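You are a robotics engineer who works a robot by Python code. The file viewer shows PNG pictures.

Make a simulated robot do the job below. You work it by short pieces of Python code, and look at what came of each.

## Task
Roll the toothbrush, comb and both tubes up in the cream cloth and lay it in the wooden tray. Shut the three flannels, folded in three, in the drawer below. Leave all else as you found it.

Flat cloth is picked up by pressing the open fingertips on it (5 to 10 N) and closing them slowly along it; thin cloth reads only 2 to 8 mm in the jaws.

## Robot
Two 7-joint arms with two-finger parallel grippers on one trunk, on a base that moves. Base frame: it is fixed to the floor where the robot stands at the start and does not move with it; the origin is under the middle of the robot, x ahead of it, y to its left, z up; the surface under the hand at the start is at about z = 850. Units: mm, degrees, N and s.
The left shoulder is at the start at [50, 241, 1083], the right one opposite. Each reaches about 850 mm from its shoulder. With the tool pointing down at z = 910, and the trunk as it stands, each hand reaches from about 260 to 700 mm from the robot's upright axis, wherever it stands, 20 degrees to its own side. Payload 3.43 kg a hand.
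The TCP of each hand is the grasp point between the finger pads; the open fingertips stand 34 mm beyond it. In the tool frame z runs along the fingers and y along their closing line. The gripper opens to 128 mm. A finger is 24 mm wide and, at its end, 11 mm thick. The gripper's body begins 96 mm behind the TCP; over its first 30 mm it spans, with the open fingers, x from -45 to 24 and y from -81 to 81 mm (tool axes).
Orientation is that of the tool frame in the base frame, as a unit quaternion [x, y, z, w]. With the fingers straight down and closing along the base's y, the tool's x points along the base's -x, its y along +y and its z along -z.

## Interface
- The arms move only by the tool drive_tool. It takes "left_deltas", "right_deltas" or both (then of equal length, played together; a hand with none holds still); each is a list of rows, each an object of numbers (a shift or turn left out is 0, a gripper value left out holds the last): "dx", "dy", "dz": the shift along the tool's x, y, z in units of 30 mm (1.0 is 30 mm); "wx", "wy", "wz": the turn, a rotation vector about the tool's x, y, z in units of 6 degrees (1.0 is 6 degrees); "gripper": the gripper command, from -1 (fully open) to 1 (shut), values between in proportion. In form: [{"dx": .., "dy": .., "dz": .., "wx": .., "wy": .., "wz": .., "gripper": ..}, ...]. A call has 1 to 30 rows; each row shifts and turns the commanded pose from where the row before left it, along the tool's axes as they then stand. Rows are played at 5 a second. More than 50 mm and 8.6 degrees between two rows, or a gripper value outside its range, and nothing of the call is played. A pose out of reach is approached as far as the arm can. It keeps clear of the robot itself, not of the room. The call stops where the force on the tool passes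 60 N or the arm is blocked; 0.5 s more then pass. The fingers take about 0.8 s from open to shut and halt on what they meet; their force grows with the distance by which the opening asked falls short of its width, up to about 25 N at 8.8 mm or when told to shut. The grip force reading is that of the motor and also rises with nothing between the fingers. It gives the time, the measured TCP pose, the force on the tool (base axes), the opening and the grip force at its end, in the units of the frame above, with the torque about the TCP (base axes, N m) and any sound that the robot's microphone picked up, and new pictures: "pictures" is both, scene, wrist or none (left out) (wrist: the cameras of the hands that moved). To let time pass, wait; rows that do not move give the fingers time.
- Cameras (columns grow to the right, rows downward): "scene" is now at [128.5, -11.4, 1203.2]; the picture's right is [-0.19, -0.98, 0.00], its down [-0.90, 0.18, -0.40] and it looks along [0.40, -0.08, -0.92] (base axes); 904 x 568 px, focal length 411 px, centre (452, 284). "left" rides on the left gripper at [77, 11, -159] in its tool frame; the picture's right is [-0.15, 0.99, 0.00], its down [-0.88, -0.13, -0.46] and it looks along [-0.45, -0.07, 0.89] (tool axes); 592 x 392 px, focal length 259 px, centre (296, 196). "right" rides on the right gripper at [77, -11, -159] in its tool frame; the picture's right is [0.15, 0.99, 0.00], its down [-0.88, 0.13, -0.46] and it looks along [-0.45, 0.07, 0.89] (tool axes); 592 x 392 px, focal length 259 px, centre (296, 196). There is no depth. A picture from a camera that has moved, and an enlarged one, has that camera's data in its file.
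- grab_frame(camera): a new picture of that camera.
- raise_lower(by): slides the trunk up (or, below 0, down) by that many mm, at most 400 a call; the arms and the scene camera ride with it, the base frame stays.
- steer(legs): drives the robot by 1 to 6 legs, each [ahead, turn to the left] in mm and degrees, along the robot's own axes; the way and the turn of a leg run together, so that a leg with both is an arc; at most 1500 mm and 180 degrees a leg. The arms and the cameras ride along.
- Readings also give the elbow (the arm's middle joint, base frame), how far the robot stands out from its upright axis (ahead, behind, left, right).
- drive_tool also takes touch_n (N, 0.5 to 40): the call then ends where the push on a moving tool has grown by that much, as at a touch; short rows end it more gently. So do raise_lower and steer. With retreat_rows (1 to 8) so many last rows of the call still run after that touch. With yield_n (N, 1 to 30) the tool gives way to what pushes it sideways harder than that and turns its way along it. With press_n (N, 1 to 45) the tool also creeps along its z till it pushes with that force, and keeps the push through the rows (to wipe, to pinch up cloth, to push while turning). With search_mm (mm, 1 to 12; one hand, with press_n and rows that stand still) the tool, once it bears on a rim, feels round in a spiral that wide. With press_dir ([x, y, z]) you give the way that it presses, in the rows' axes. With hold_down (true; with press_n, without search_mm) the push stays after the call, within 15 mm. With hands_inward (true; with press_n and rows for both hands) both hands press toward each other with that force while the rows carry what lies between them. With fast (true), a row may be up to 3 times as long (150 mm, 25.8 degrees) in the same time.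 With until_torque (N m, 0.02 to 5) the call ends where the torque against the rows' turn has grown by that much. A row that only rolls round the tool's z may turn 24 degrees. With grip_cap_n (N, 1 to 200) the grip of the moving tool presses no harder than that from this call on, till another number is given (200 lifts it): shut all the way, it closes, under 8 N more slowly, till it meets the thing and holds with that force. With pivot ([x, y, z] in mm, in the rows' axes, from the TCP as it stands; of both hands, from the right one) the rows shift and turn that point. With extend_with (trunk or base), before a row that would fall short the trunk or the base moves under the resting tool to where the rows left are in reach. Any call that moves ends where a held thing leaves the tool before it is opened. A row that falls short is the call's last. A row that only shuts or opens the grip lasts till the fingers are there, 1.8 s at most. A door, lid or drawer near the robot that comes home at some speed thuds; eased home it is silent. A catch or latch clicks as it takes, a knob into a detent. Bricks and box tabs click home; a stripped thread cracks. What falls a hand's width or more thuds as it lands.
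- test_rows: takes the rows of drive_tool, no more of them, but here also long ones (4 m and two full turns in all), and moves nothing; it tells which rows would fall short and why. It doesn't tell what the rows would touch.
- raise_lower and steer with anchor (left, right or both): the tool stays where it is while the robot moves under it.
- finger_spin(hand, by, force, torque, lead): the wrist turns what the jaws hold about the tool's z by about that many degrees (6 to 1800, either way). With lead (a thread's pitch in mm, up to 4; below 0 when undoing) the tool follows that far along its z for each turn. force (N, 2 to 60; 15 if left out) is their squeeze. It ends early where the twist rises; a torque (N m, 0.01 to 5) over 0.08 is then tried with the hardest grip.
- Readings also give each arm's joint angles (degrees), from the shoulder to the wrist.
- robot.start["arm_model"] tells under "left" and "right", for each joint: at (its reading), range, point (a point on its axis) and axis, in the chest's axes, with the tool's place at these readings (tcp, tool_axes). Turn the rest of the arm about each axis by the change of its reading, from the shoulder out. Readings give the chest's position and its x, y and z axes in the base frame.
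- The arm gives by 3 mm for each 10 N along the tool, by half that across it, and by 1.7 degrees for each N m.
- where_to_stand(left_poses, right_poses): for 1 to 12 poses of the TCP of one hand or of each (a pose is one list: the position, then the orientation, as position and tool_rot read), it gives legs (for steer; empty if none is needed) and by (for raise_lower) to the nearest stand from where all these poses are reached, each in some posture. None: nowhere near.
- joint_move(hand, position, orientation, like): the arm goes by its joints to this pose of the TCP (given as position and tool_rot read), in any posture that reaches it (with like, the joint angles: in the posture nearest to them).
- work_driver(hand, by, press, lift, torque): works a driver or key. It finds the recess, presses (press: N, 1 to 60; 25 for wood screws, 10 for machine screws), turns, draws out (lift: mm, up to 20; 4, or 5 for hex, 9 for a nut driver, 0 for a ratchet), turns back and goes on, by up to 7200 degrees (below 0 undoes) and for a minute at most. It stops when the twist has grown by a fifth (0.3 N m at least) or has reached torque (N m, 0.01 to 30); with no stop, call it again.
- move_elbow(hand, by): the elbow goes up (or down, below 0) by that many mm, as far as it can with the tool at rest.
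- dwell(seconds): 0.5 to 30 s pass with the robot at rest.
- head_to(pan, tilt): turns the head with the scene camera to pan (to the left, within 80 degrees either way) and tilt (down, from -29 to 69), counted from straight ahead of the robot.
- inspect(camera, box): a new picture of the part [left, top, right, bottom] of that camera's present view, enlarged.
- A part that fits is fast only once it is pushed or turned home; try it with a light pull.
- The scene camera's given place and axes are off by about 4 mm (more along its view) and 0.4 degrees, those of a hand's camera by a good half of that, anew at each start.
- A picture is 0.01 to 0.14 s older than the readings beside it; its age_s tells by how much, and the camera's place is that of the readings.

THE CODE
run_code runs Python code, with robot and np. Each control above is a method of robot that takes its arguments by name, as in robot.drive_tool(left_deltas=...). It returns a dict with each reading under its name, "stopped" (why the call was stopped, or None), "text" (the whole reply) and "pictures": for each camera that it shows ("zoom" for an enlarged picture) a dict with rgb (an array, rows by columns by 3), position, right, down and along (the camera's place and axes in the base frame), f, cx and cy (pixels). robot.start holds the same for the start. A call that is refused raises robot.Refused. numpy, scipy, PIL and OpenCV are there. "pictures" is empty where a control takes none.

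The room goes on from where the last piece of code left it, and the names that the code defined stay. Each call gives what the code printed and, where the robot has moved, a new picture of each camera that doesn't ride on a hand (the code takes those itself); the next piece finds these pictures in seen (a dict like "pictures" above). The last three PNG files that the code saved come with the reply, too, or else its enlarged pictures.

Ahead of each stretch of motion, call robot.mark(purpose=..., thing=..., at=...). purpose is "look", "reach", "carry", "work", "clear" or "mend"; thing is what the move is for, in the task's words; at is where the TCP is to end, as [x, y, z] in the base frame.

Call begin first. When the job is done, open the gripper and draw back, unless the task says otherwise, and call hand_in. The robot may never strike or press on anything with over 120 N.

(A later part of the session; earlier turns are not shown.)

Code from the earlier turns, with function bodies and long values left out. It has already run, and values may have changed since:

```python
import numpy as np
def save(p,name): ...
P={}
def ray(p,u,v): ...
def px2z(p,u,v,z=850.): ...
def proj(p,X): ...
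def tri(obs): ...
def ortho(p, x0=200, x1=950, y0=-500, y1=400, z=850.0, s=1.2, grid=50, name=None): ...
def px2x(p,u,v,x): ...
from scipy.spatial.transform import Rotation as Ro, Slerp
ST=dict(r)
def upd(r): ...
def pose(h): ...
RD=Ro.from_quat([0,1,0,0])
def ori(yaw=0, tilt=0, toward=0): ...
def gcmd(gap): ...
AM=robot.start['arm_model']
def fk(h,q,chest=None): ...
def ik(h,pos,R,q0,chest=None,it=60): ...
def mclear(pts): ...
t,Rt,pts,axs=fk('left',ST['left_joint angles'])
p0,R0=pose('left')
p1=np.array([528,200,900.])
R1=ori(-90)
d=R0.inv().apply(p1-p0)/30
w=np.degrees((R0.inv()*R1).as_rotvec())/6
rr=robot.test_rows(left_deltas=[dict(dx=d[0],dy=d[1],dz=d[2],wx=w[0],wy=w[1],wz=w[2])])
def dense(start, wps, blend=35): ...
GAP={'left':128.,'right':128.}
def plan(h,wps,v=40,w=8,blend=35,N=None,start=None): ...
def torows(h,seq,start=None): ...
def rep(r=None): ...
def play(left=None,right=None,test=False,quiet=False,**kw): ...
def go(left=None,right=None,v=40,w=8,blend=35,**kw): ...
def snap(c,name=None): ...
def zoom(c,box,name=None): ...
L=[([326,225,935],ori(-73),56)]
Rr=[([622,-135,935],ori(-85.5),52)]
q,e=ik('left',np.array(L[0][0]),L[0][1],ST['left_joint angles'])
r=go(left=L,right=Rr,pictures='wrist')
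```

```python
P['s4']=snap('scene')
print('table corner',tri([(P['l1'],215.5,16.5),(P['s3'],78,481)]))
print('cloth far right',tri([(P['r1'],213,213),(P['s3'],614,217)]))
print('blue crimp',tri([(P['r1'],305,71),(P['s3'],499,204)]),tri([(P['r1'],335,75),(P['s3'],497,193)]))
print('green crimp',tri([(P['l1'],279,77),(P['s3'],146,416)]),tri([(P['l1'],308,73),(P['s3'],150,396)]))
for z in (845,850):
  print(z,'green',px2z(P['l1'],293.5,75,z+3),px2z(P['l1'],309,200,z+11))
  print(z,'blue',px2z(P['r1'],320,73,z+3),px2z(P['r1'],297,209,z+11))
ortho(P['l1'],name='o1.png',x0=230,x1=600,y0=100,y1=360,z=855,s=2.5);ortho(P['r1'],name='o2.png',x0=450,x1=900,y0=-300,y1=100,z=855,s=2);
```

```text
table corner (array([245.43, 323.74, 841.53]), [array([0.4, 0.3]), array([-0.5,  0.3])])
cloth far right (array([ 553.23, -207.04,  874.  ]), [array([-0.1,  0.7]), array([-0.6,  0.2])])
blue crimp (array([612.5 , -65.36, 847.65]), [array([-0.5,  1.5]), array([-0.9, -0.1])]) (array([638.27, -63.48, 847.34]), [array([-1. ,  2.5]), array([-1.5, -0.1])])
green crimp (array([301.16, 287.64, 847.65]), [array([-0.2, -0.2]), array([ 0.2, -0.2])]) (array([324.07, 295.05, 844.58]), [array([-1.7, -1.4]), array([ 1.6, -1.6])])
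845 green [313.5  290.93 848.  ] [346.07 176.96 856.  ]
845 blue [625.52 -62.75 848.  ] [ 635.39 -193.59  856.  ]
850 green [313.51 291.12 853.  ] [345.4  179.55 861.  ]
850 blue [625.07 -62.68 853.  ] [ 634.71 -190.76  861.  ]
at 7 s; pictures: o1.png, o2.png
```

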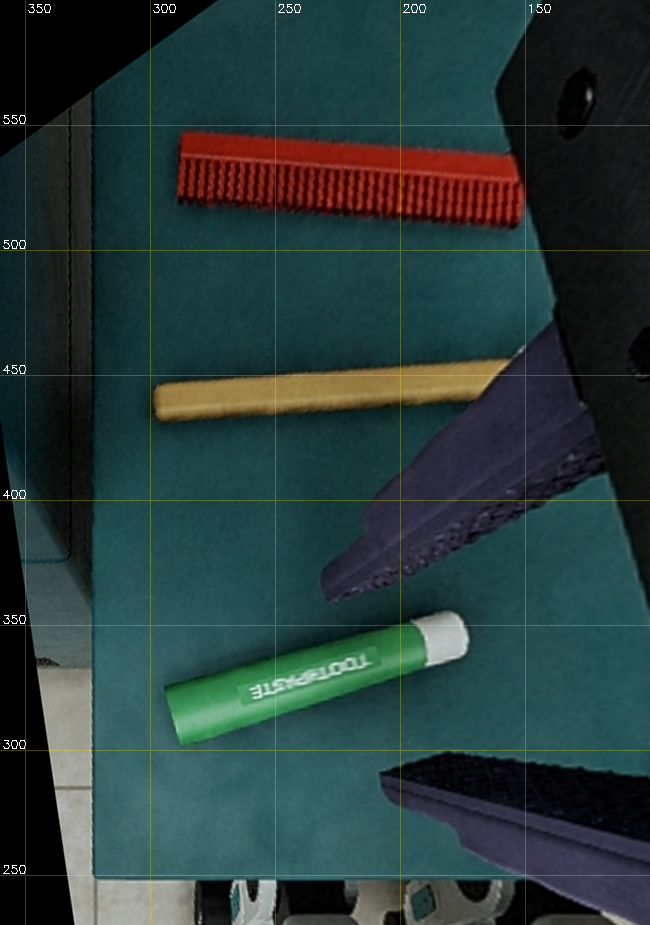

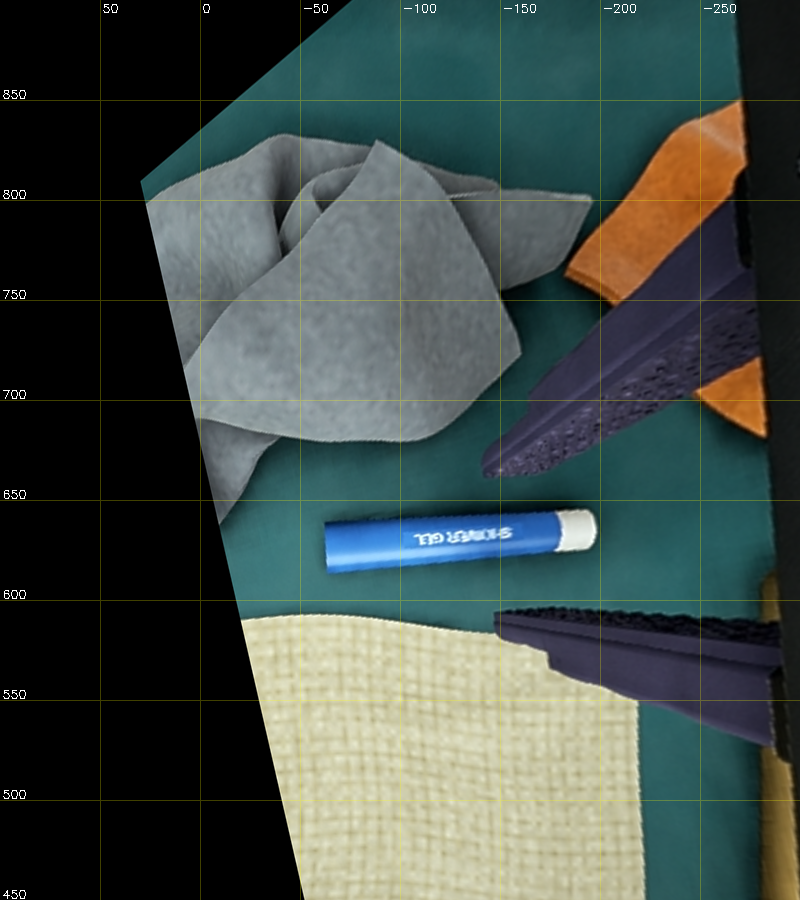

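```python
robot.mark(purpose='reach',thing='both tubes',at=[630,-133,882])
r=go(left=[([331,229,892],ori(-73.8),48)],right=[([630,-133,892],ori(-85.7),48)],v=25)
r=go(left=[([331,229,876],ori(-73.8))],right=[([630,-133,876],ori(-85.7))],v=3,touch_n=5)
```

```text
t 8.4 stopped: None | base [-0.6, 1.2, 0.1] chest z 1083.9
  left [330.6 229.7 891.8] z [-0.  0. -1.] yaw -73.7 F [0.2, 0.2, 0.2] gap 48.1 gf 0.2 elb [215.0, 504.0, 1087.0] q [90.0, 61.5, -80.2, 132.1, 96.7, -97.4, -2.7]
  right [ 629.7 -132.3  891.8] z [ 0.  0. -1.] yaw -85.5 F [-1.5, 1.6, -0.6] gap 48.2 gf 0.0 elb [357.0, -260.0, 1128.0] q [99.3, 7.1, -105.6, 37.1, -72.7, 88.5, -65.9]
  machine clearance 95
  >> left joints allow a turn about the tool's z of: [170.0, -170.0]
  >> right joints allow a turn about the tool's z of: [240.0, -100.0]
t 10.1 stopped: stopped in row 6 (left hand): the force on the tool changed by as much as was asked; the commanded pose now lies on the row's line, as far along as the tool got | base [-0.6, 1.2, 0.1] chest z 1083.7
  left [331.  228.7 883.9] z [ 0.  0. -1.] yaw -73.7 F [-0.1, -0.3, 0.7] gap 48.1 gf 0.0 elb [216.0, 504.0, 1084.0] q [88.9, 61.4, -80.6, 132.3, 95.2, -96.6, -2.6]
  right [ 629.6 -133.2  884. ] z [ 0.  0. -1.] yaw -85.5 F [-1.6, 0.3, -0.5] gap 48.2 gf 0.2 elb [357.0, -262.0, 1125.0] q [98.6, 7.4, -105.7, 37.6, -73.0, 87.8, -65.7]
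  machine clearance 95
  >> left joints allow a turn about the tool's z of: [170.0, -170.0]
  >> right joints allow a turn about the tool's z of: [240.0, -100.0]
  >> stopped in row 6 (left hand): the force on the tool changed by as much as was asked; the commanded pose now lies on the row's line, as far along as the tool got
at 10 s; pictures: scene
```

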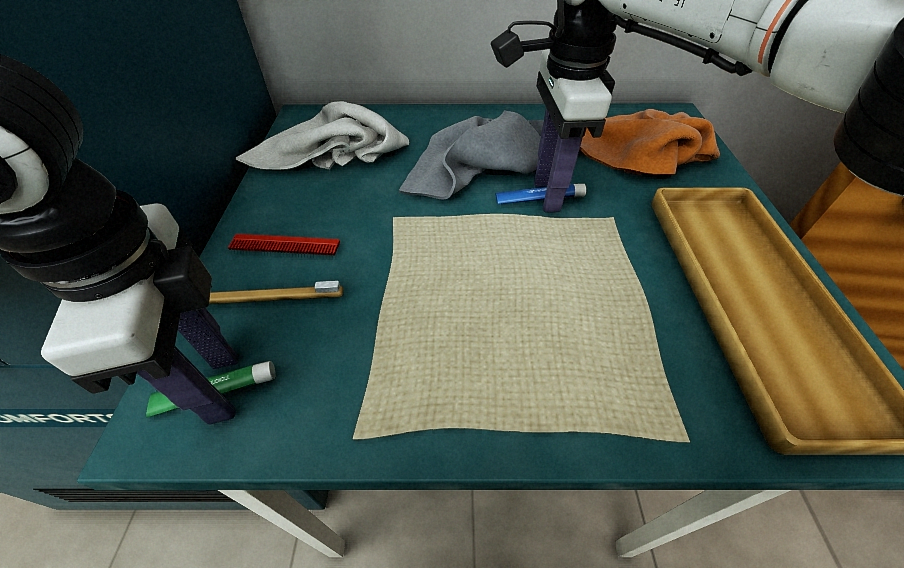

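```python
def grip(left=None,right=None,dz=0,n=1,**kw):
    a={}
    for h,g in(('left',left),('right',right)):
        if g is not None:
            p,R=pose(h);g0=min(GAP[h],max(ST[h+'_finger_gap'],0)) if g<GAP[h] else ST[h+'_finger_gap']
            a[h]=[(p+[0,0,dz],R,g0+(g-g0)*(i+1)/n) for i in range(n)]
    return play(**a,**kw)
robot.mark(purpose='reach',thing='both tubes',at=[630,-133,886])
go(left=[([331,229,886.5],ori(-73.8),38)],right=[([630,-133,886],ori(-85.7),38)],quiet=True)
r=grip(left=0,right=0,grip_cap_n=8,pictures='wrist')
save(r['pictures']['left'],'a.png');save(r['pictures']['right'],'b.png')
```

```text
t 13.0 stopped: None | base [-0.6, 1.2, 0.1] chest z 1083.9
  left [331.1 228.9 886.6] z [-0.   -0.01 -1.  ] yaw -73.7 F [-0.5, -0.2, -0.4] gap 20.2 gf 6.2 elb [214.0, 505.0, 1085.0] q [89.1, 61.8, -80.2, 132.2, 95.8, -96.5, -3.0]
  right [ 630.5 -132.7  885.7] z [-0. -0. -1.] yaw -86.0 F [-1.1, 1.0, -0.4] gap 20.0 gf 6.3 elb [358.0, -257.0, 1125.0] q [98.6, 6.4, -105.8, 36.0, -73.1, 88.6, -65.8]
  machine clearance 94
  >> left joints allow a turn about the tool's z of: [170.0, -170.0]
  >> right joints allow a turn about the tool's z of: [240.0, -100.0]
at 13 s; pictures: scene, a.png, b.png
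```

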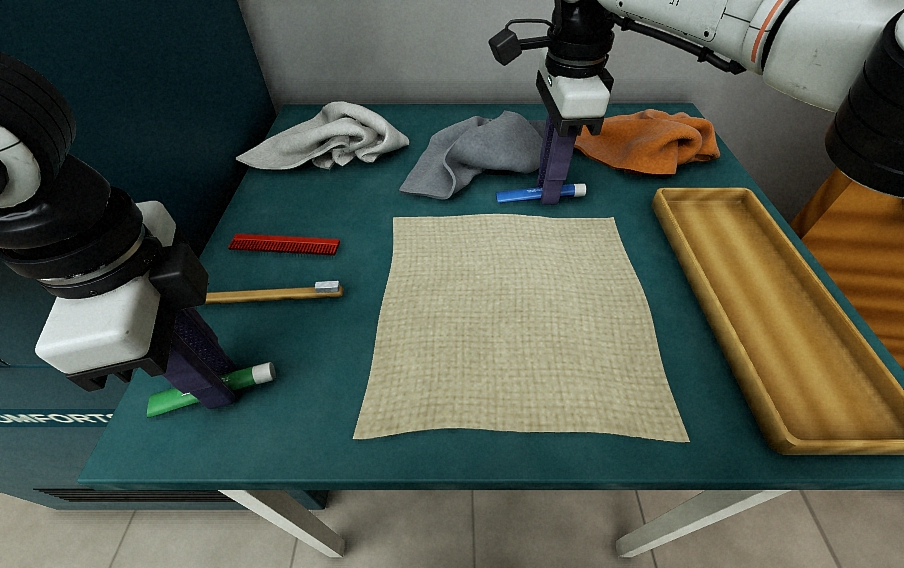

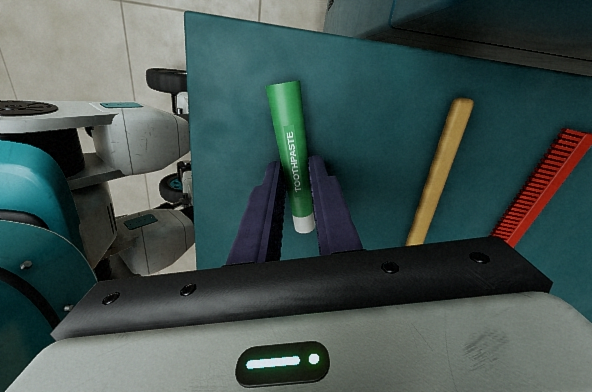

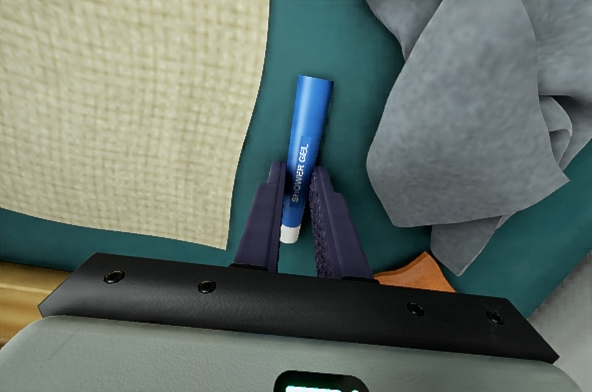

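```python
robot.mark(purpose='carry',thing='shower gel tube',at=[436,-52,889])
Lw=[([331,229,935],ori(-70)),([380,170,940],ori(-20))]
Rw=[([622,-130,930],ori(-82)),([436,-52,930],ori(0)),([436,-52,889],ori(0))]
go(left=Lw,right=Rw,test=True)
r=go(left=Lw,right=Rw,pictures='wrist')
save(r['pictures']['left'],'a.png');save(r['pictures']['right'],'b.png')
```

```text
14 rows: every row is in reach
t 16.3 stopped: None | base [-0.6, 1.2, 0.1] chest z 1084.0
  left [379.8 170.1 939.7] z [-0.  0. -1.] yaw -20.0 F [0.5, 0.1, -1.2] gap 19.8 gf 6.3 elb [280.0, 447.0, 1118.0] q [97.7, 45.3, -80.9, 117.7, 101.8, -100.3, 54.0]
  right [435.5 -51.8 888.7] z [ 0.   -0.01 -1.  ] yaw -0.1 F [-0.2, -1.3, -0.4] gap 19.8 gf 6.3 elb [339.0, -334.0, 1149.0] q [103.3, 21.1, -98.8, 97.6, -78.3, 84.8, -104.9]
  machine clearance 65
  >> left joints allow a turn about the tool's z of: [220.0, -120.0]
  >> right joints allow a turn about the tool's z of: [300.0, -60.0]
at 16 s; pictures: scene, a.png, b.png
```

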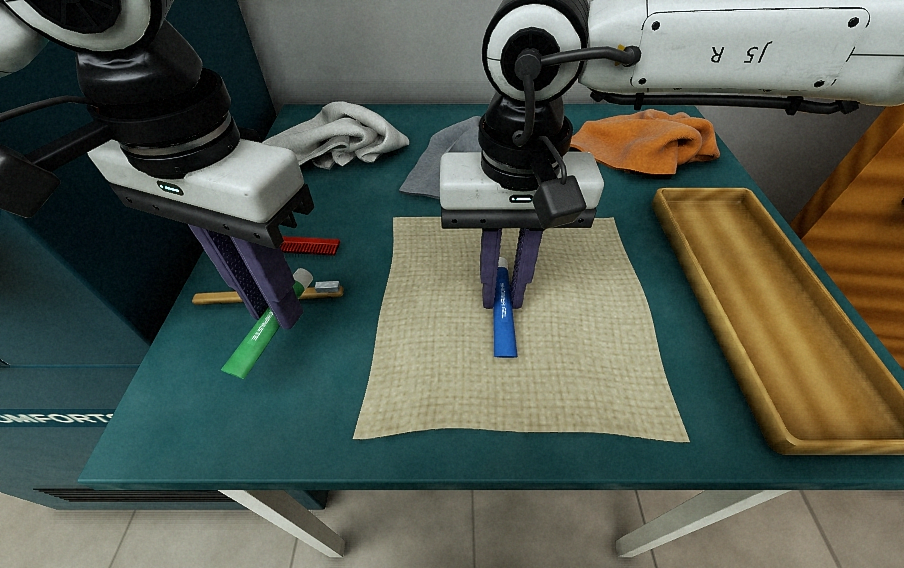

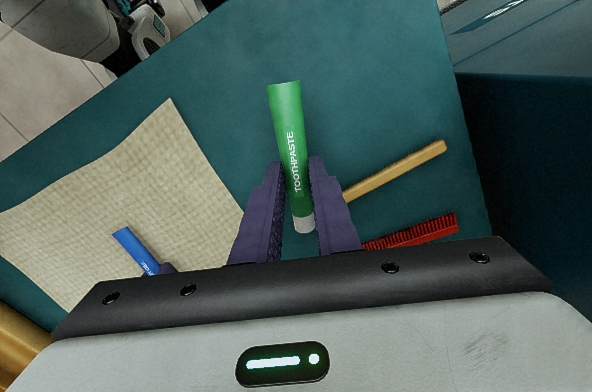

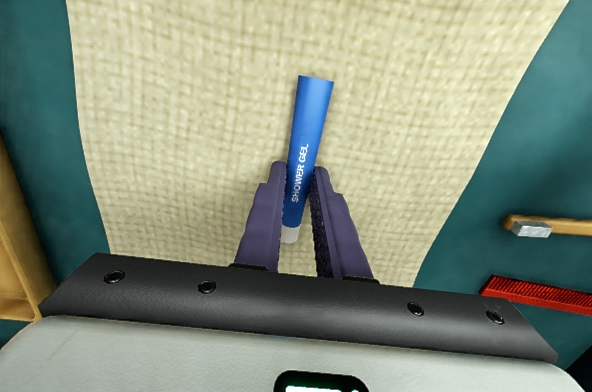

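```python
def simpath(h,seq,q0=None,chest=None):
    q=np.array(q0 if q0 is not None else ST[h+'_joint angles'],float);out=[]
    for p,R,g in seq:
        q,e=ik(h,np.array(p,float),R,q,chest);pts=fk(h,q,chest)[2]
        out.append((q.copy(),e,mclear(pts),pts[3]))
    return out
def chk(h,wps,back=0,q0=None,start=None,dz=0):
    ch=(np.array(ST['chest position'])+[-back,0,dz],np.array(ST['chest axes']).T)
    st=start or (pose(h)[0]+[-back,0,dz],pose(h)[1])
    o=simpath(h,plan(h,wps,start=st),q0,ch)
    qs=np.array([x[0] for x in o])
    return dict(err=round(max(x[1] for x in o),1),clear=round(min(x[2] for x in o)),q=o[-1][0].round(),elb=o[-1][3].round(),qmin=qs.min(0).round(),qmax=qs.max(0).round())
for back in (0,80,100,120,140):
    print(back)
    for nm,w in dict(place=[([432,-28,900],ori(0))],brush=[([447,205,886],ori(94))],comb=[([528,205,886],ori(86))],flap=[([510,70,886],ori(0))]).items():
        c=chk('left',w,back);print('  ',nm,c['err'],c['clear'],c['elb'],c['q'])
```

```text
0
   place 0.0 45 [ 358.  263. 1115.] [ 95.   8. -87.  87.  95. -94.  80.]
   brush 0.1 26 [ 277.  452. 1105.] [ 95.  47. -90. 106.  95. -93. 153.]
   comb 0.3 3 [ 309.  411. 1103.] [ 94.  37. -89.  84.  93. -93. 133.]
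   flap 0.0 36 [ 349.  323. 1101.] [ 93.  19. -87.  80.  92. -94.  61.]
80
   place 0.0 116 [ 279.  230. 1112.] [ 95.   2. -88.  64.  93. -94.  63.]
   brush 0.3 54 [ 229.  411. 1104.] [ 94.  37. -90.  84.  93. -93. 141.]
   comb 0.3 47 [ 262.  345. 1103.] [ 94.  23. -89.  55.  92. -94. 118.]
   flap 0.1 96 [ 279.  262. 1101.] [ 93.   7. -88.  51.  91. -94.  44.]
100
   place 0.1 133 [ 258.  216. 1111.] [ 95.  -1. -88.  57.  93. -95.  58.]
   brush 0.3 62 [ 217.  398. 1104.] [ 94.  34. -90.  78.  93. -93. 138.]
   comb 0.0 60 [ 250.  318. 1103.] [ 94.  18. -90.  44.  91. -94. 112.]
   flap 0.1 111 [ 260.  236. 1102.] [ 93.   3. -88.  40.  90. -94.  37.]
120
   place 0.0 149 [ 236.  199. 1111.] [ 95.  -4. -88.  49.  93. -95.  53.]
   brush 0.2 69 [ 205.  383. 1103.] [ 94.  31. -90.  71.  92. -93. 134.]
   comb 0.1 71 [ 237.  280. 1103.] [ 94.  11. -90.  29.  91. -94. 104.]
   flap 0.1 125 [ 236.  193. 1103.] [ 93.  -5. -88.  23.  90. -94.  28.]
140
   place 0.2 165 [ 212.  176. 1111.] [ 95.  -8. -88.  38.  92. -95.  47.]
   brush 0.2 77 [ 194.  366. 1103.] [ 94.  27. -90.  64.  92. -93. 130.]
   comb 6.7 83 [ 220.  235. 1103.] [ 94.   3. -90.  12.  90. -93.  95.]
   flap 10.1 138 [ 211.  168. 1103.] [ 94. -10. -89.  12.  90. -92.  22.]
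at 16 s; pictures: none, as the robot has not moved
```

```python
def mclear(pts):
    best=1e9
    for a,b in((pts[1],pts[3]),(pts[3],pts[5])):
        for t in np.linspace(0,1,31):
            x=a+(b-a)*t; best=min(best,np.hypot(max(383-x[0],0),max(332-x[1],0)))
    return best
robot.mark(purpose='clear',thing='shower gel tube',at=[480,-230,960])
grip(right=36,quiet=True)
go(right=[([436,-52,945],ori(0)),([480,-230,960],ori(0))],quiet=True)
robot.mark(purpose='carry',thing='toothpaste tube',at=[270,170,940])
r=upd(robot.steer(legs=[[-110,0]]));rep(r)
P['s5']=r['pictures']['scene']
ortho(P['s5'],name='o1.png',x0=200,x1=700,y0=-300,y1=350,z=855,s=1.6);
```

```text
t 20.3 stopped: None | base [-116.3, -0.2, -0.2] chest z 1084.4
  left [267.  170.2 939.8] z [ 0.  0. -1.] yaw -20.1 F [1.3, 0.2, -0.7] gap 19.8 gf 6.8 elb [167.0, 448.0, 1119.0] q [97.7, 45.3, -81.0, 117.8, 101.7, -100.3, 53.9]
  right [ 368.1 -230.4  959.6] z [ 0.  0. -1.] yaw -0.1 F [-0.6, -1.2, -0.8] gap 35.8 gf 0.1 elb [160.0, -445.0, 1160.0] q [109.3, 44.7, -96.7, 94.1, -75.7, 95.7, -130.5]
  machine clearance 164
at 20 s; pictures: scene, o1.png
```

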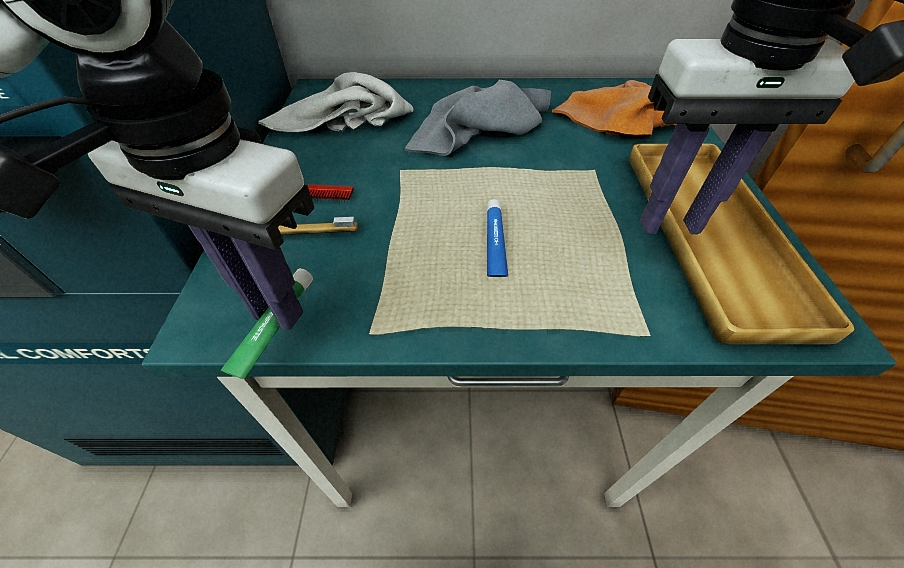

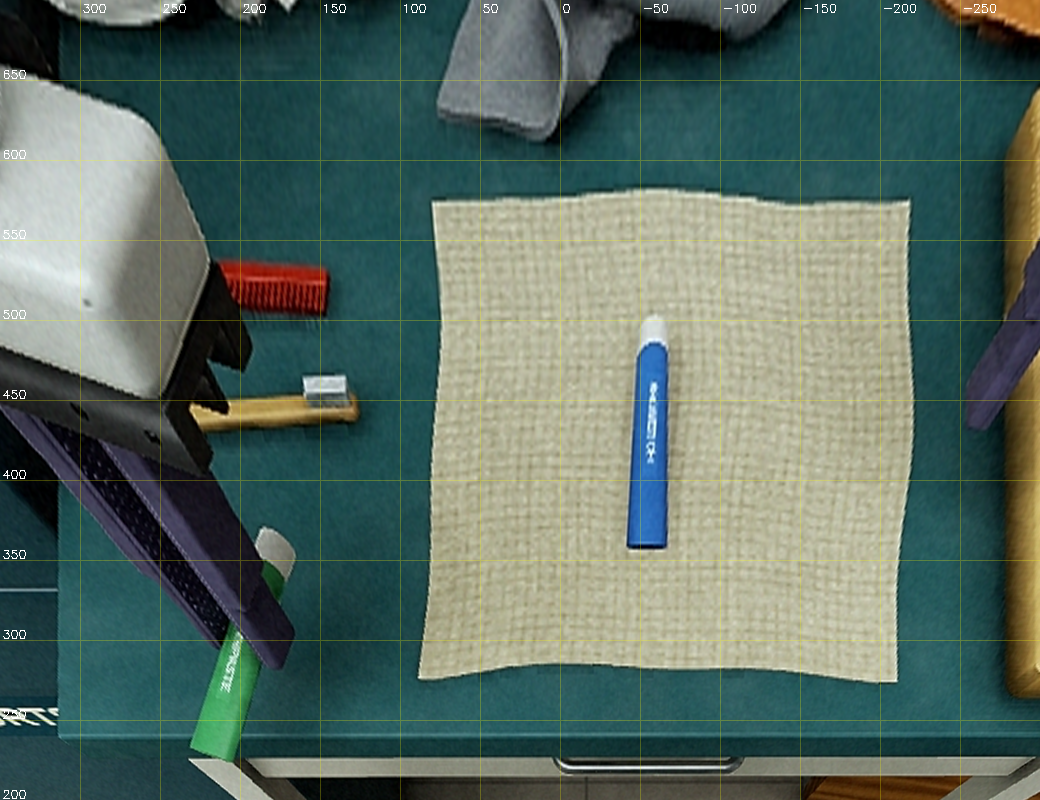

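```python
print(ST['chest position'],ST['chest axes'])
Lw=[([410,10,940],ori(-3)),([434,-29,925],ori(-1)),([434,-29,906],ori(-1))]
print(chk('left',Lw))
robot.mark(purpose='carry',thing='toothpaste tube',at=[434,-29,906])
r=go(left=Lw,pictures='wrist');save(r['pictures']['left'],'a.png')
zoom('scene',[420,170,570,300],'z1.png');
```

```text
[-112.8, -0.0, 1084.4] [[1.0, 0.0, 0.0003], [0.0, 1.0, 0.0], [-0.0003, 0.0, 1.0]]
{'err': np.float64(0.3), 'clear': 137, 'q': array([ 96.,  -3., -88.,  51.,  93., -95.,  53.]), 'elb': array([ 244.,  203., 1115.]), 'qmin': array([  96.,   -3.,  -88.,   51.,   93., -100.,   53.]), 'qmax': array([ 98.,  41., -82., 113., 101., -95.,  59.])}
t 22.5 stopped: None | base [-116.8, -0.2, -0.2] chest z 1083.9
  left [433.8 -28.9 906. ] z [ 0.  0. -1.] yaw -0.9 F [-0.4, -0.1, -0.4] gap 19.8 gf 6.9 elb [244.0, 202.0, 1113.0] q [95.2, -3.5, -87.0, 50.7, 92.3, -95.4, 53.6]
  right [ 367.8 -230.3  959.3] z [ 0.  0. -1.] yaw -0.1 F [-0.3, -0.2, -1.2] gap 35.8 gf 0.1 elb [159.0, -445.0, 1159.0] q [109.3, 44.6, -96.7, 94.1, -75.7, 95.8, -130.5]
  machine clearance 190
  >> left joints allow a turn about the tool's z of: [220.0, -120.0]
at 23 s; pictures: scene, a.png, z1.png
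```

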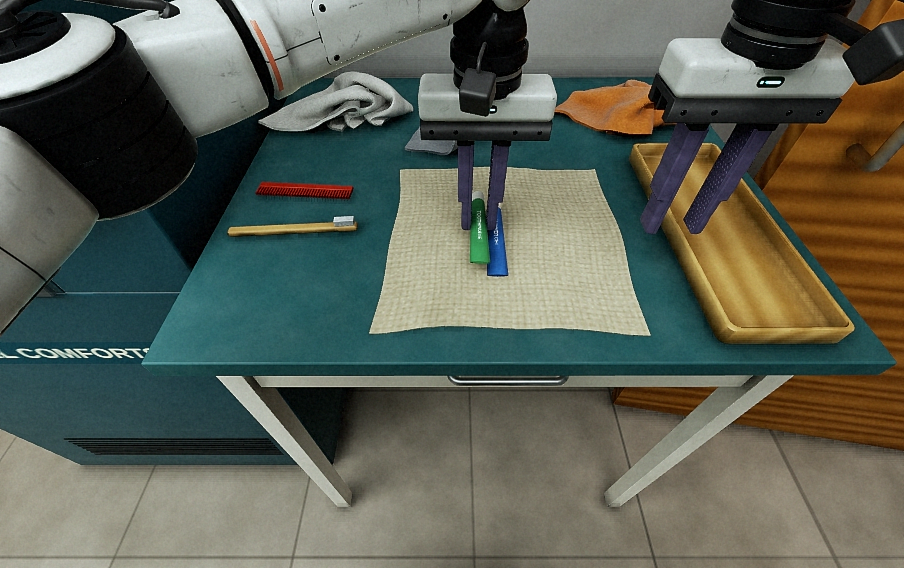

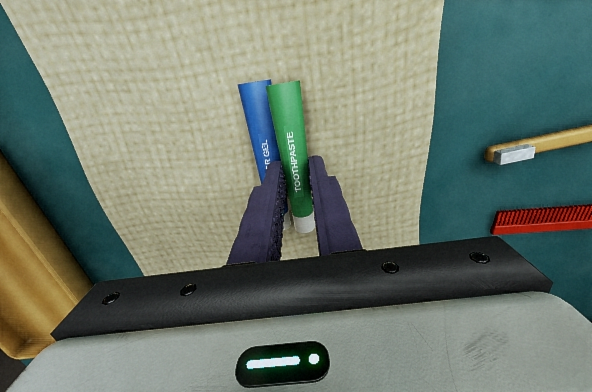

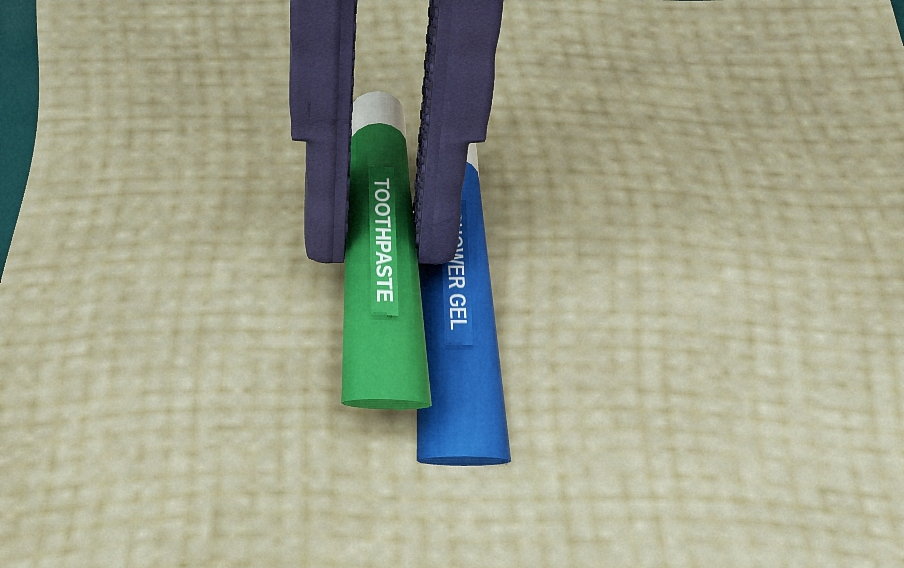

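```python
robot.mark(purpose='carry',thing='toothpaste tube',at=[434,-27,903])
go(left=[([434,-26.5,903],ori(-1))],quiet=True)
robot.mark(purpose='clear',thing='toothpaste tube',at=[434,-27,903])
r=grip(left=32)
zoom('scene',[420,170,570,300],'z1.png');
Lw=[([434,-26,945],ori(3)),([524,198,935],ori(85.8),52)]
print(chk('left',Lw));print(chk('left',Lw+[([527,200,885],ori(85.8),52)]))
go(left=Lw,test=True)
```

```text
t 24.1 stopped: None | base [-116.8, -0.2, -0.2] chest z 1083.9
  left [434.1 -26.2 903.1] z [-0.01  0.   -1.  ] yaw -0.9 F [0.5, -0.6, -0.8] gap 31.9 gf 0.1 elb [244.0, 204.0, 1111.0] q [94.9, -3.2, -87.0, 50.6, 92.3, -95.4, 53.2]
  right [ 367.8 -230.3  959.3] z [ 0.  0. -1.] yaw -0.1 F [-0.3, -0.1, -1.1] gap 35.8 gf 0.0 elb [159.0, -445.0, 1159.0] q [109.3, 44.6, -96.7, 94.1, -75.7, 95.8, -130.5]
  machine clearance 189
  >> left joints allow a turn about the tool's z of: [220.0, -120.0]
{'err': np.float64(0.3), 'clear': 84, 'q': array([ 98.,  13., -88.,  34.,  92., -98., 108.]), 'elb': array([ 241.,  289., 1127.]), 'qmin': array([ 97.,  -4., -88.,  34.,  92., -99.,  55.]), 'qmax': array([ 99.,  13., -85.,  50.,  94., -97., 108.])}
{'err': np.float64(0.3), 'clear': 80, 'q': array([ 93.,  14., -89.,  36.,  91., -94., 108.]), 'elb': array([ 242.,  295., 1102.]), 'qmin': array([ 93.,  -4., -89.,  36.,  91., -99.,  55.]), 'qmax': array([ 99.,  14., -85.,  50.,  94., -94., 108.])}
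13 rows: every row is in reach
at 24 s; pictures: scene, z1.png
```

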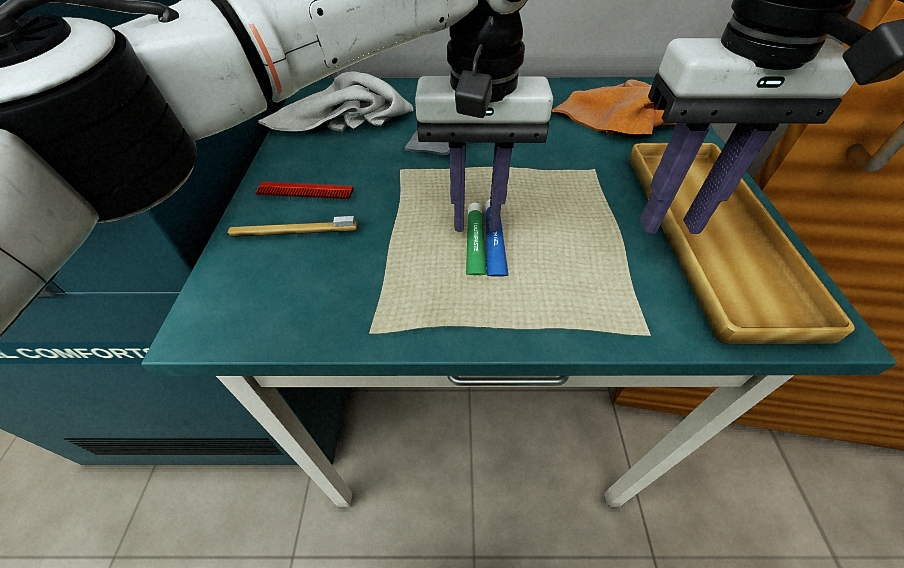

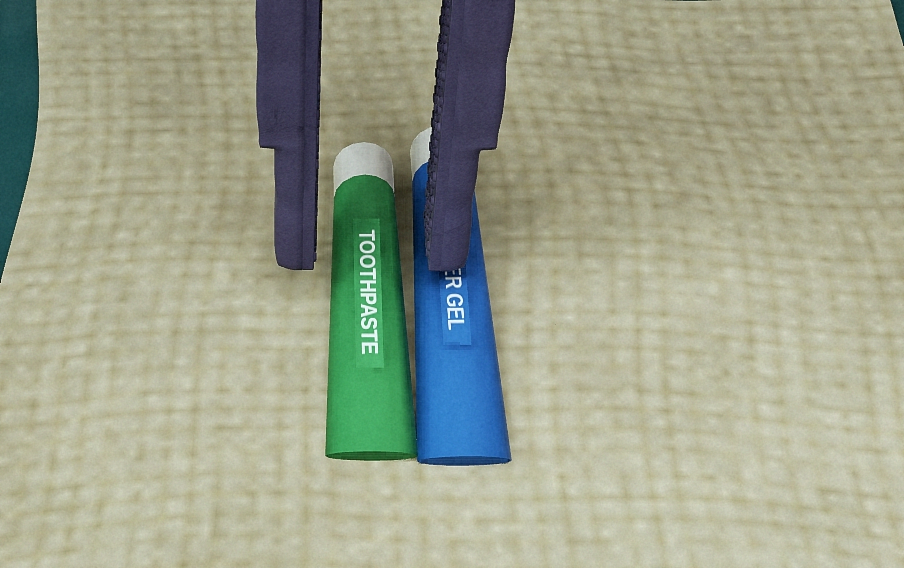

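```python
robot.mark(purpose='reach',thing='comb',at=[527,205,885])
Lw=[([434,-26,945],ori(3)),([526,205,935],ori(85.8),54),([527,205,903],ori(85.8))]
r=go(left=Lw,pictures='wrist');p=r['pictures']['left'];save(p,'a.png')
ortho(p,name='o1.png',x0=400,x1=620,y0=100,y1=340,z=855,s=3.5,grid=20);
```

```text
t 27.4 stopped: None | base [-116.8, -0.2, -0.2] chest z 1085.3
  left [527.7 204.8 902.4] z [ 0. -0. -1.] yaw 85.8 F [0.9, -0.4, -0.2] gap 52.7 gf 0.1 elb [242.0, 296.0, 1110.0] q [94.6, 13.8, -88.0, 35.1, 90.2, -95.2, 107.2]
  right [ 367.7 -230.4  959.3] z [ 0.  0. -1.] yaw -0.1 F [-1.1, 0.2, -2.2] gap 35.8 gf 0.0 elb [159.0, -445.0, 1160.0] q [109.2, 44.7, -96.7, 94.2, -75.8, 95.6, -130.5]
  machine clearance 77
  >> left joints allow a turn about the tool's z of: [280.0, -60.0]
at 27 s; pictures: scene, a.png, o1.png
```

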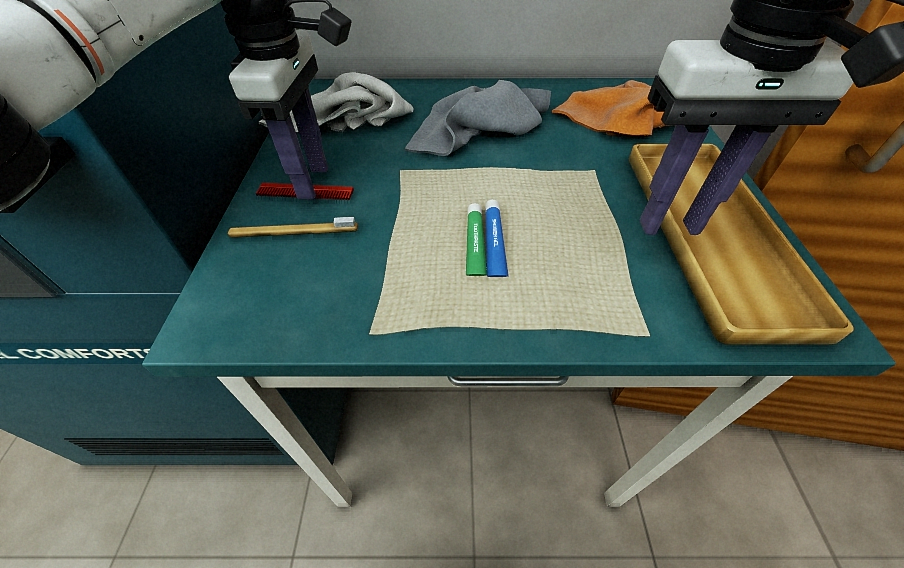

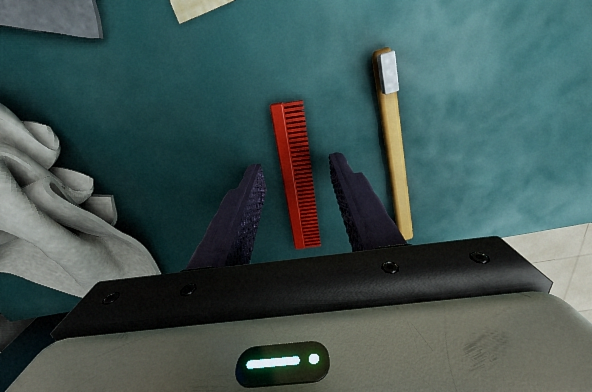

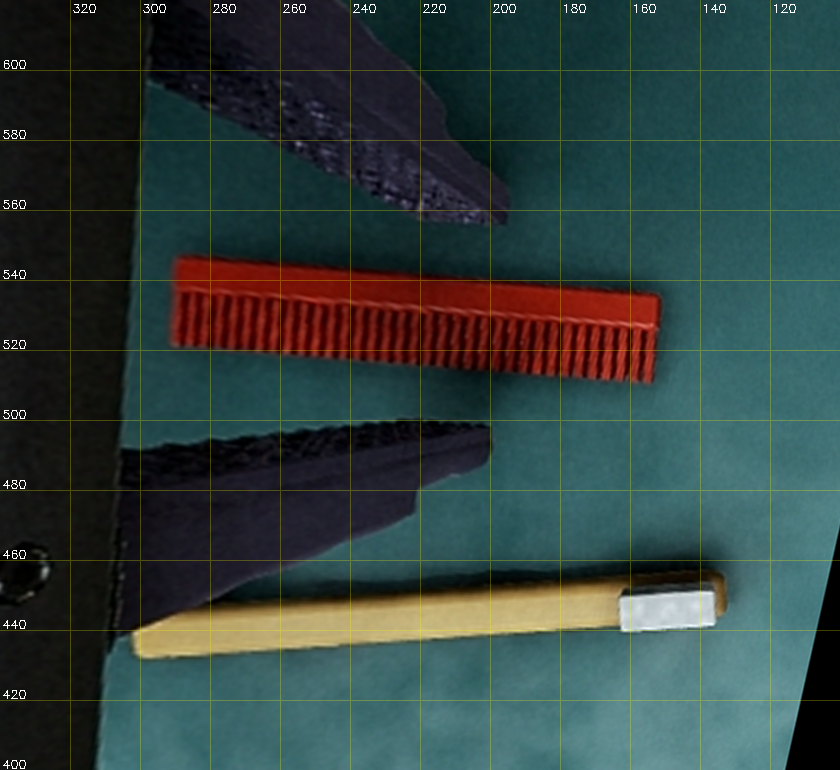

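```python
go(left=[([528,211,885],ori(85.6),40)],v=15,quiet=True)
r=grip(left=0,grip_cap_n=10)
if 20<ST['left_finger_gap']<32:
    robot.mark(purpose='carry',thing='comb',at=[424,-40,908])
    Lw=[([524,205,935],ori(83)),([426,-30,940],ori(3)),([423,-40,912],ori(-1))]
    print(chk('left',Lw))
    r=go(left=Lw,pictures='wrist');save(r['pictures']['left'],'a.png')
    zoom('scene',[420,170,570,300],'z1.png');
```

```text
t 29.6 stopped: None | base [-116.8, -0.2, -0.2] chest z 1085.2
  left [527.6 211.  884.9] z [ 0.  0. -1.] yaw 85.8 F [0.4, 0.0, -0.4] gap 25.4 gf 9.4 elb [241.0, 301.0, 1101.0] q [92.9, 14.8, -88.0, 36.2, 89.3, -93.8, 107.2]
  right [ 367.8 -230.3  959.3] z [ 0.  0. -1.] yaw -0.1 F [-1.1, 0.2, -2.3] gap 35.8 gf 0.1 elb [159.0, -445.0, 1160.0] q [109.2, 44.7, -96.7, 94.2, -75.8, 95.6, -130.5]
  machine clearance 73
  >> left joints allow a turn about the tool's z of: [280.0, -60.0]
{'err': np.float64(0.0), 'clear': 75, 'q': array([ 95.,  -4., -86.,  52.,  92., -96.,  56.]), 'elb': array([ 243.,  199., 1115.]), 'qmin': array([ 95.,  -4., -88.,  36.,  90., -99.,  56.]), 'qmax': array([ 98.,  14., -85.,  53.,  93., -96., 106.])}
t 32.8 stopped: None | base [-116.8, -0.2, -0.2] chest z 1084.2
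  left [422.1 -40.2 912.4] z [-0.  0. -1.] yaw -1.1 F [0.5, 0.5, -0.6] gap 25.4 gf 9.3 elb [243.0, 199.0, 1119.0] q [96.3, -4.1, -87.5, 52.5, 93.9, -95.5, 55.8]
  right [ 367.8 -230.4  959.4] z [ 0.  0. -1.] yaw -0.1 F [-1.1, 0.3, -1.7] gap 35.8 gf 0.1 elb [159.0, -445.0, 1160.0] q [109.3, 44.6, -96.7, 94.1, -75.7, 95.7, -130.5]
  machine clearance 193
  >> left joints allow a turn about the tool's z of: [220.0, -110.0]
at 33 s; pictures: scene, a.png, z1.png
```

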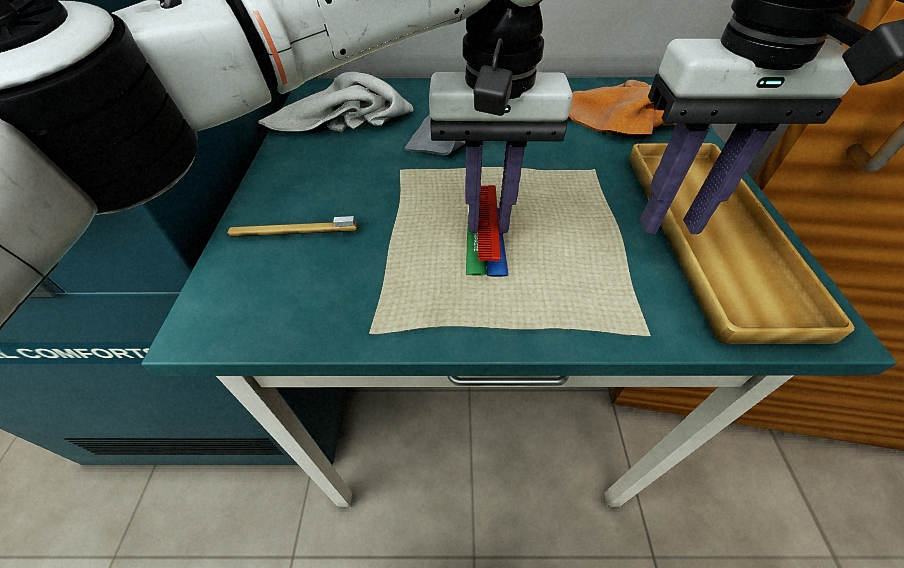

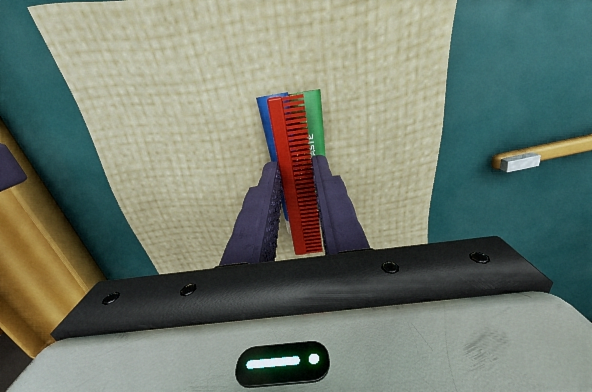

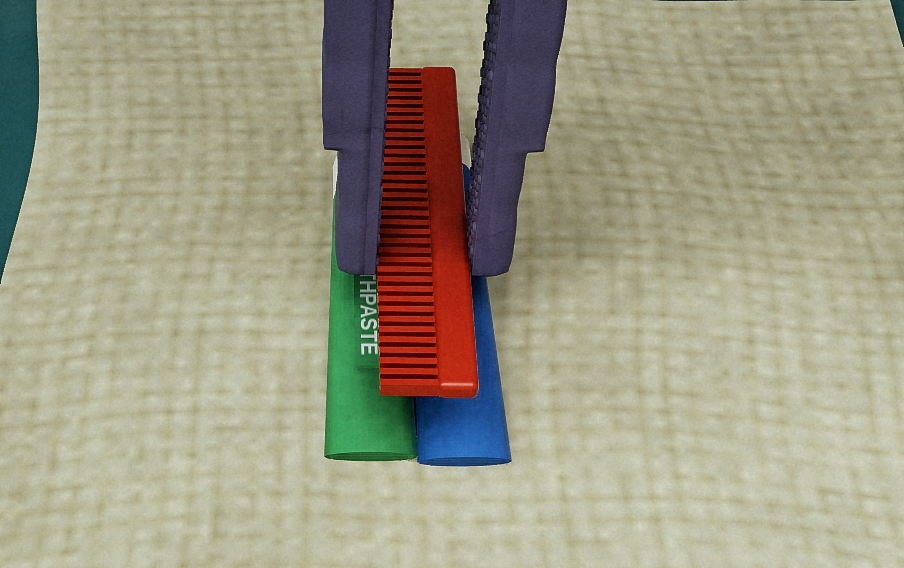

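```python
go(left=[([422,-39,906],ori(-1))],quiet=True)
robot.mark(purpose='clear',thing='comb',at=[422,-39,906])
r=grip(left=38)
zoom('scene',[420,170,570,300],'z1.png');
for y in (205,190,180):
    x=445+(217-y)*0.082
    Lw=[([422,-38,945],ori(3)),([x,y,935],ori(94.7),40),([x,y,886],ori(94.7))]
    print(y,chk('left',Lw))
```

```text
t 34.4 stopped: None | base [-116.8, -0.2, -0.2] chest z 1084.2
  left [422.3 -38.5 906.2] z [ 0. -0. -1.] yaw -1.0 F [-0.2, 0.7, 0.2] gap 38.3 gf 0.1 elb [244.0, 203.0, 1115.0] q [95.6, -3.4, -87.7, 53.8, 93.2, -94.7, 56.4]
  right [ 367.8 -230.3  959.3] z [ 0.  0. -1.] yaw -0.1 F [-1.2, 0.3, -1.6] gap 35.8 gf 0.2 elb [159.0, -445.0, 1159.0] q [109.3, 44.6, -96.7, 94.1, -75.7, 95.7, -130.5]
  machine clearance 190
  >> left joints allow a turn about the tool's z of: [220.0, -110.0]
205 {'err': np.float64(0.2), 'clear': 62, 'q': array([ 94.,  32., -90.,  74.,  93., -93., 136.]), 'elb': array([ 209.,  389., 1105.]), 'qmin': array([ 94.,  -4., -90.,  52.,  93., -98.,  58.]), 'qmax': array([ 99.,  32., -86.,  74.,  96., -93., 136.])}
190 {'err': np.float64(0.2), 'clear': 70, 'q': array([ 94.,  30., -90.,  73.,  93., -93., 138.]), 'elb': array([ 214.,  379., 1105.]), 'qmin': array([ 94.,  -4., -90.,  52.,  93., -98.,  58.]), 'qmax': array([ 99.,  30., -86.,  73.,  96., -93., 138.])}
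180 {'err': np.float64(0.3), 'clear': 75, 'q': array([ 94.,  29., -90.,  72.,  93., -93., 138.]), 'elb': array([ 218.,  372., 1106.]), 'qmin': array([ 94.,  -4., -90.,  52.,  93., -98.,  58.]), 'qmax': array([ 99.,  29., -86.,  72.,  96., -93., 138.])}
at 34 s; pictures: scene, z1.png
```

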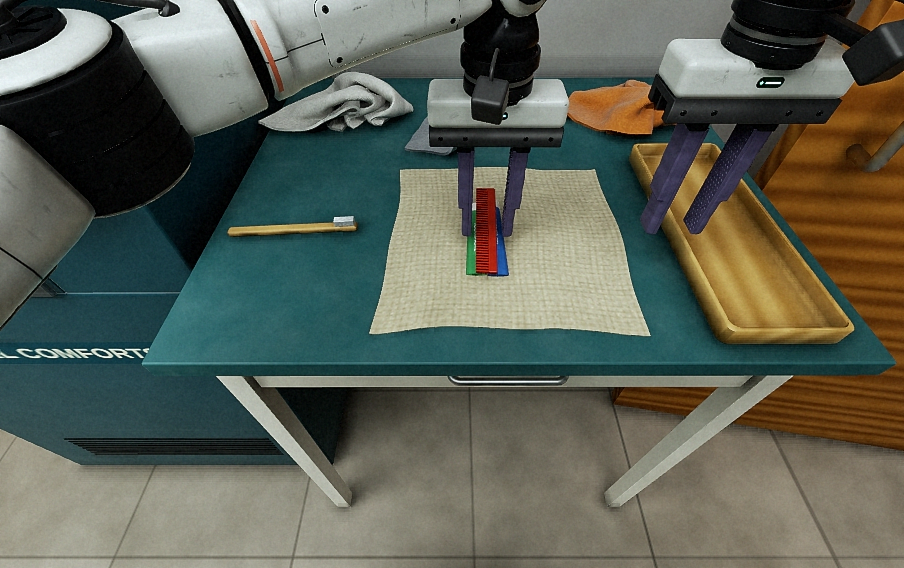

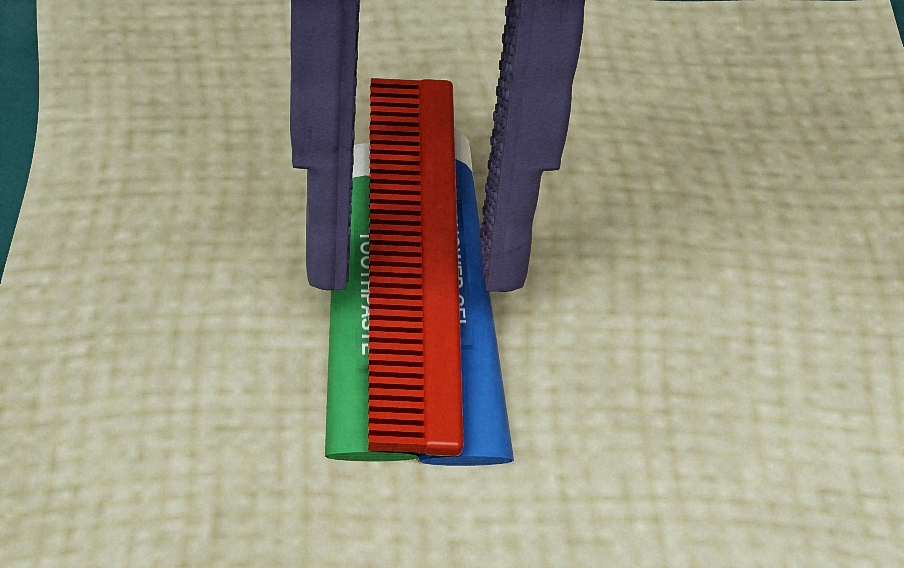

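```python
robot.mark(purpose='reach',thing='toothbrush',at=[447,190,886])
Lw=[([422,-38,945],ori(3)),([447,188,935],ori(94.7),38),([447.2,190,885.5],ori(94.7))]
r=go(left=Lw,pictures='wrist');save(r['pictures']['left'],'a.png')
if not r['stopped']:
    r=grip(left=0,grip_cap_n=14)
```

```text
t 38.4 stopped: None | base [-116.8, -0.2, -0.2] chest z 1084.3
  left [448.1 190.2 886.7] z [-0. -0. -1.] yaw -265.3 F [0.8, -0.7, -0.5] gap 38.3 gf 0.1 elb [215.0, 378.0, 1103.0] q [93.7, 29.9, -89.1, 72.5, 92.3, -93.7, 137.4]
  right [ 367.8 -230.3  959.3] z [ 0.  0. -1.] yaw -0.1 F [-0.4, 0.2, -1.7] gap 35.8 gf 0.1 elb [159.0, -445.0, 1160.0] q [109.3, 44.6, -96.7, 94.1, -75.7, 95.7, -130.5]
  machine clearance 69
  >> left joints allow a turn about the tool's z of: [310.0, -30.0]
t 40.2 stopped: None | base [-116.8, -0.2, -0.2] chest z 1084.3
  left [448.1 190.1 886.9] z [-0. -0. -1.] yaw -265.3 F [0.9, -0.8, -0.5] gap 13.1 gf 14.8 elb [215.0, 378.0, 1103.0] q [93.8, 29.9, -89.0, 72.5, 92.3, -93.8, 137.4]
  right [ 367.8 -230.3  959.3] z [ 0.  0. -1.] yaw -0.1 F [-0.5, 0.3, -1.6] gap 35.8 gf 0.1 elb [159.0, -445.0, 1160.0] q [109.3, 44.6, -96.7, 94.1, -75.7, 95.7, -130.5]
  machine clearance 69
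  >> left joints allow a turn about the tool's z of: [310.0, -30.0]
at 40 s; pictures: scene, a.png
```

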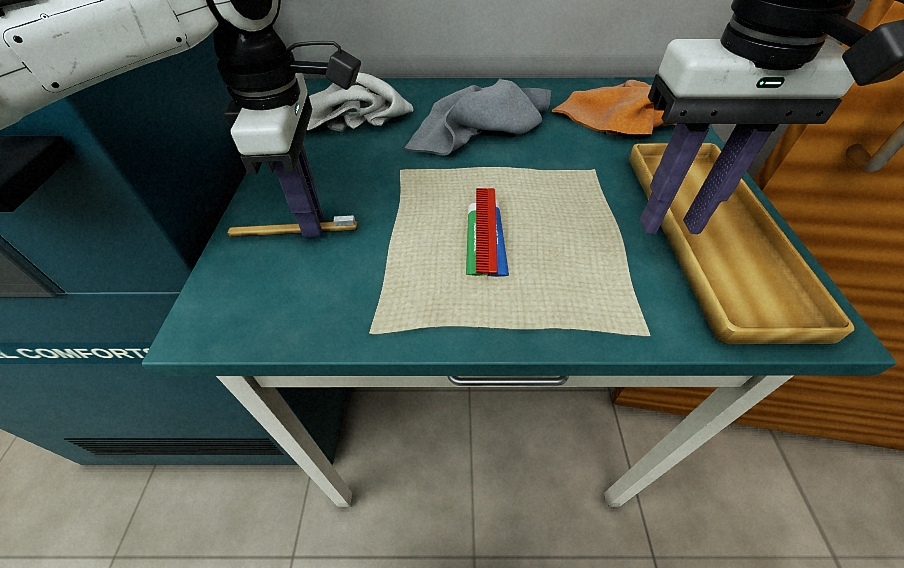

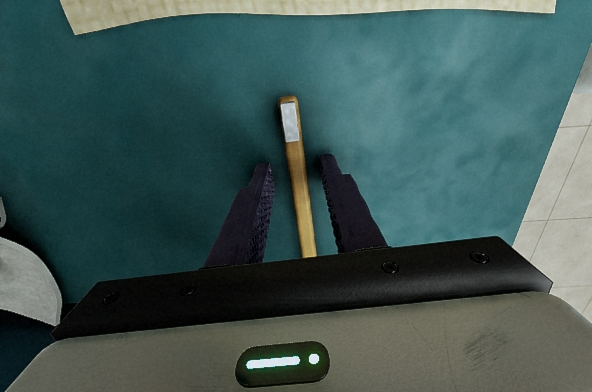

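```python
robot.mark(purpose='carry',thing='toothbrush',at=[400,-39,910])
Rb=ori(-1,7,0)
Lw=[([446,186,935],ori(92)),([402,-28,945],ori(3,7,0)),([400,-39,914],Rb)]
print(chk('left',Lw))
r=go(left=Lw,pictures='wrist');save(r['pictures']['left'],'a.png')
zoom('scene',[420,170,570,300],'z1.png');
```

```text
{'err': np.float64(0.3), 'clear': 71, 'q': array([ 97.,   2., -88.,  71.,  89., -92.,  68.]), 'elb': array([ 245.,  233., 1122.]), 'qmin': array([ 96.,   2., -88.,  71.,  89., -98.,  68.]), 'qmax': array([ 99.,  29., -86.,  74.,  94., -92., 136.])}
t 43.6 stopped: None | base [-116.8, -0.2, -0.2] chest z 1085.1
  left [398.8 -40.2 912.8] z [ 0.12  0.   -0.99] yaw -0.9 F [0.8, 1.1, -0.2] gap 13.1 gf 14.4 elb [245.0, 231.0, 1123.0] q [96.8, 1.9, -88.1, 70.8, 89.1, -92.0, 68.0]
  right [ 367.8 -230.4  959.2] z [ 0.  0. -1.] yaw -0.1 F [-0.2, 1.3, -2.4] gap 35.8 gf 0.0 elb [159.0, -445.0, 1160.0] q [109.2, 44.7, -96.7, 94.2, -75.8, 95.6, -130.5]
  machine clearance 171
  >> left joints allow a turn about the tool's z of: [240.0, -100.0]
at 44 s; pictures: scene, a.png, z1.png
```

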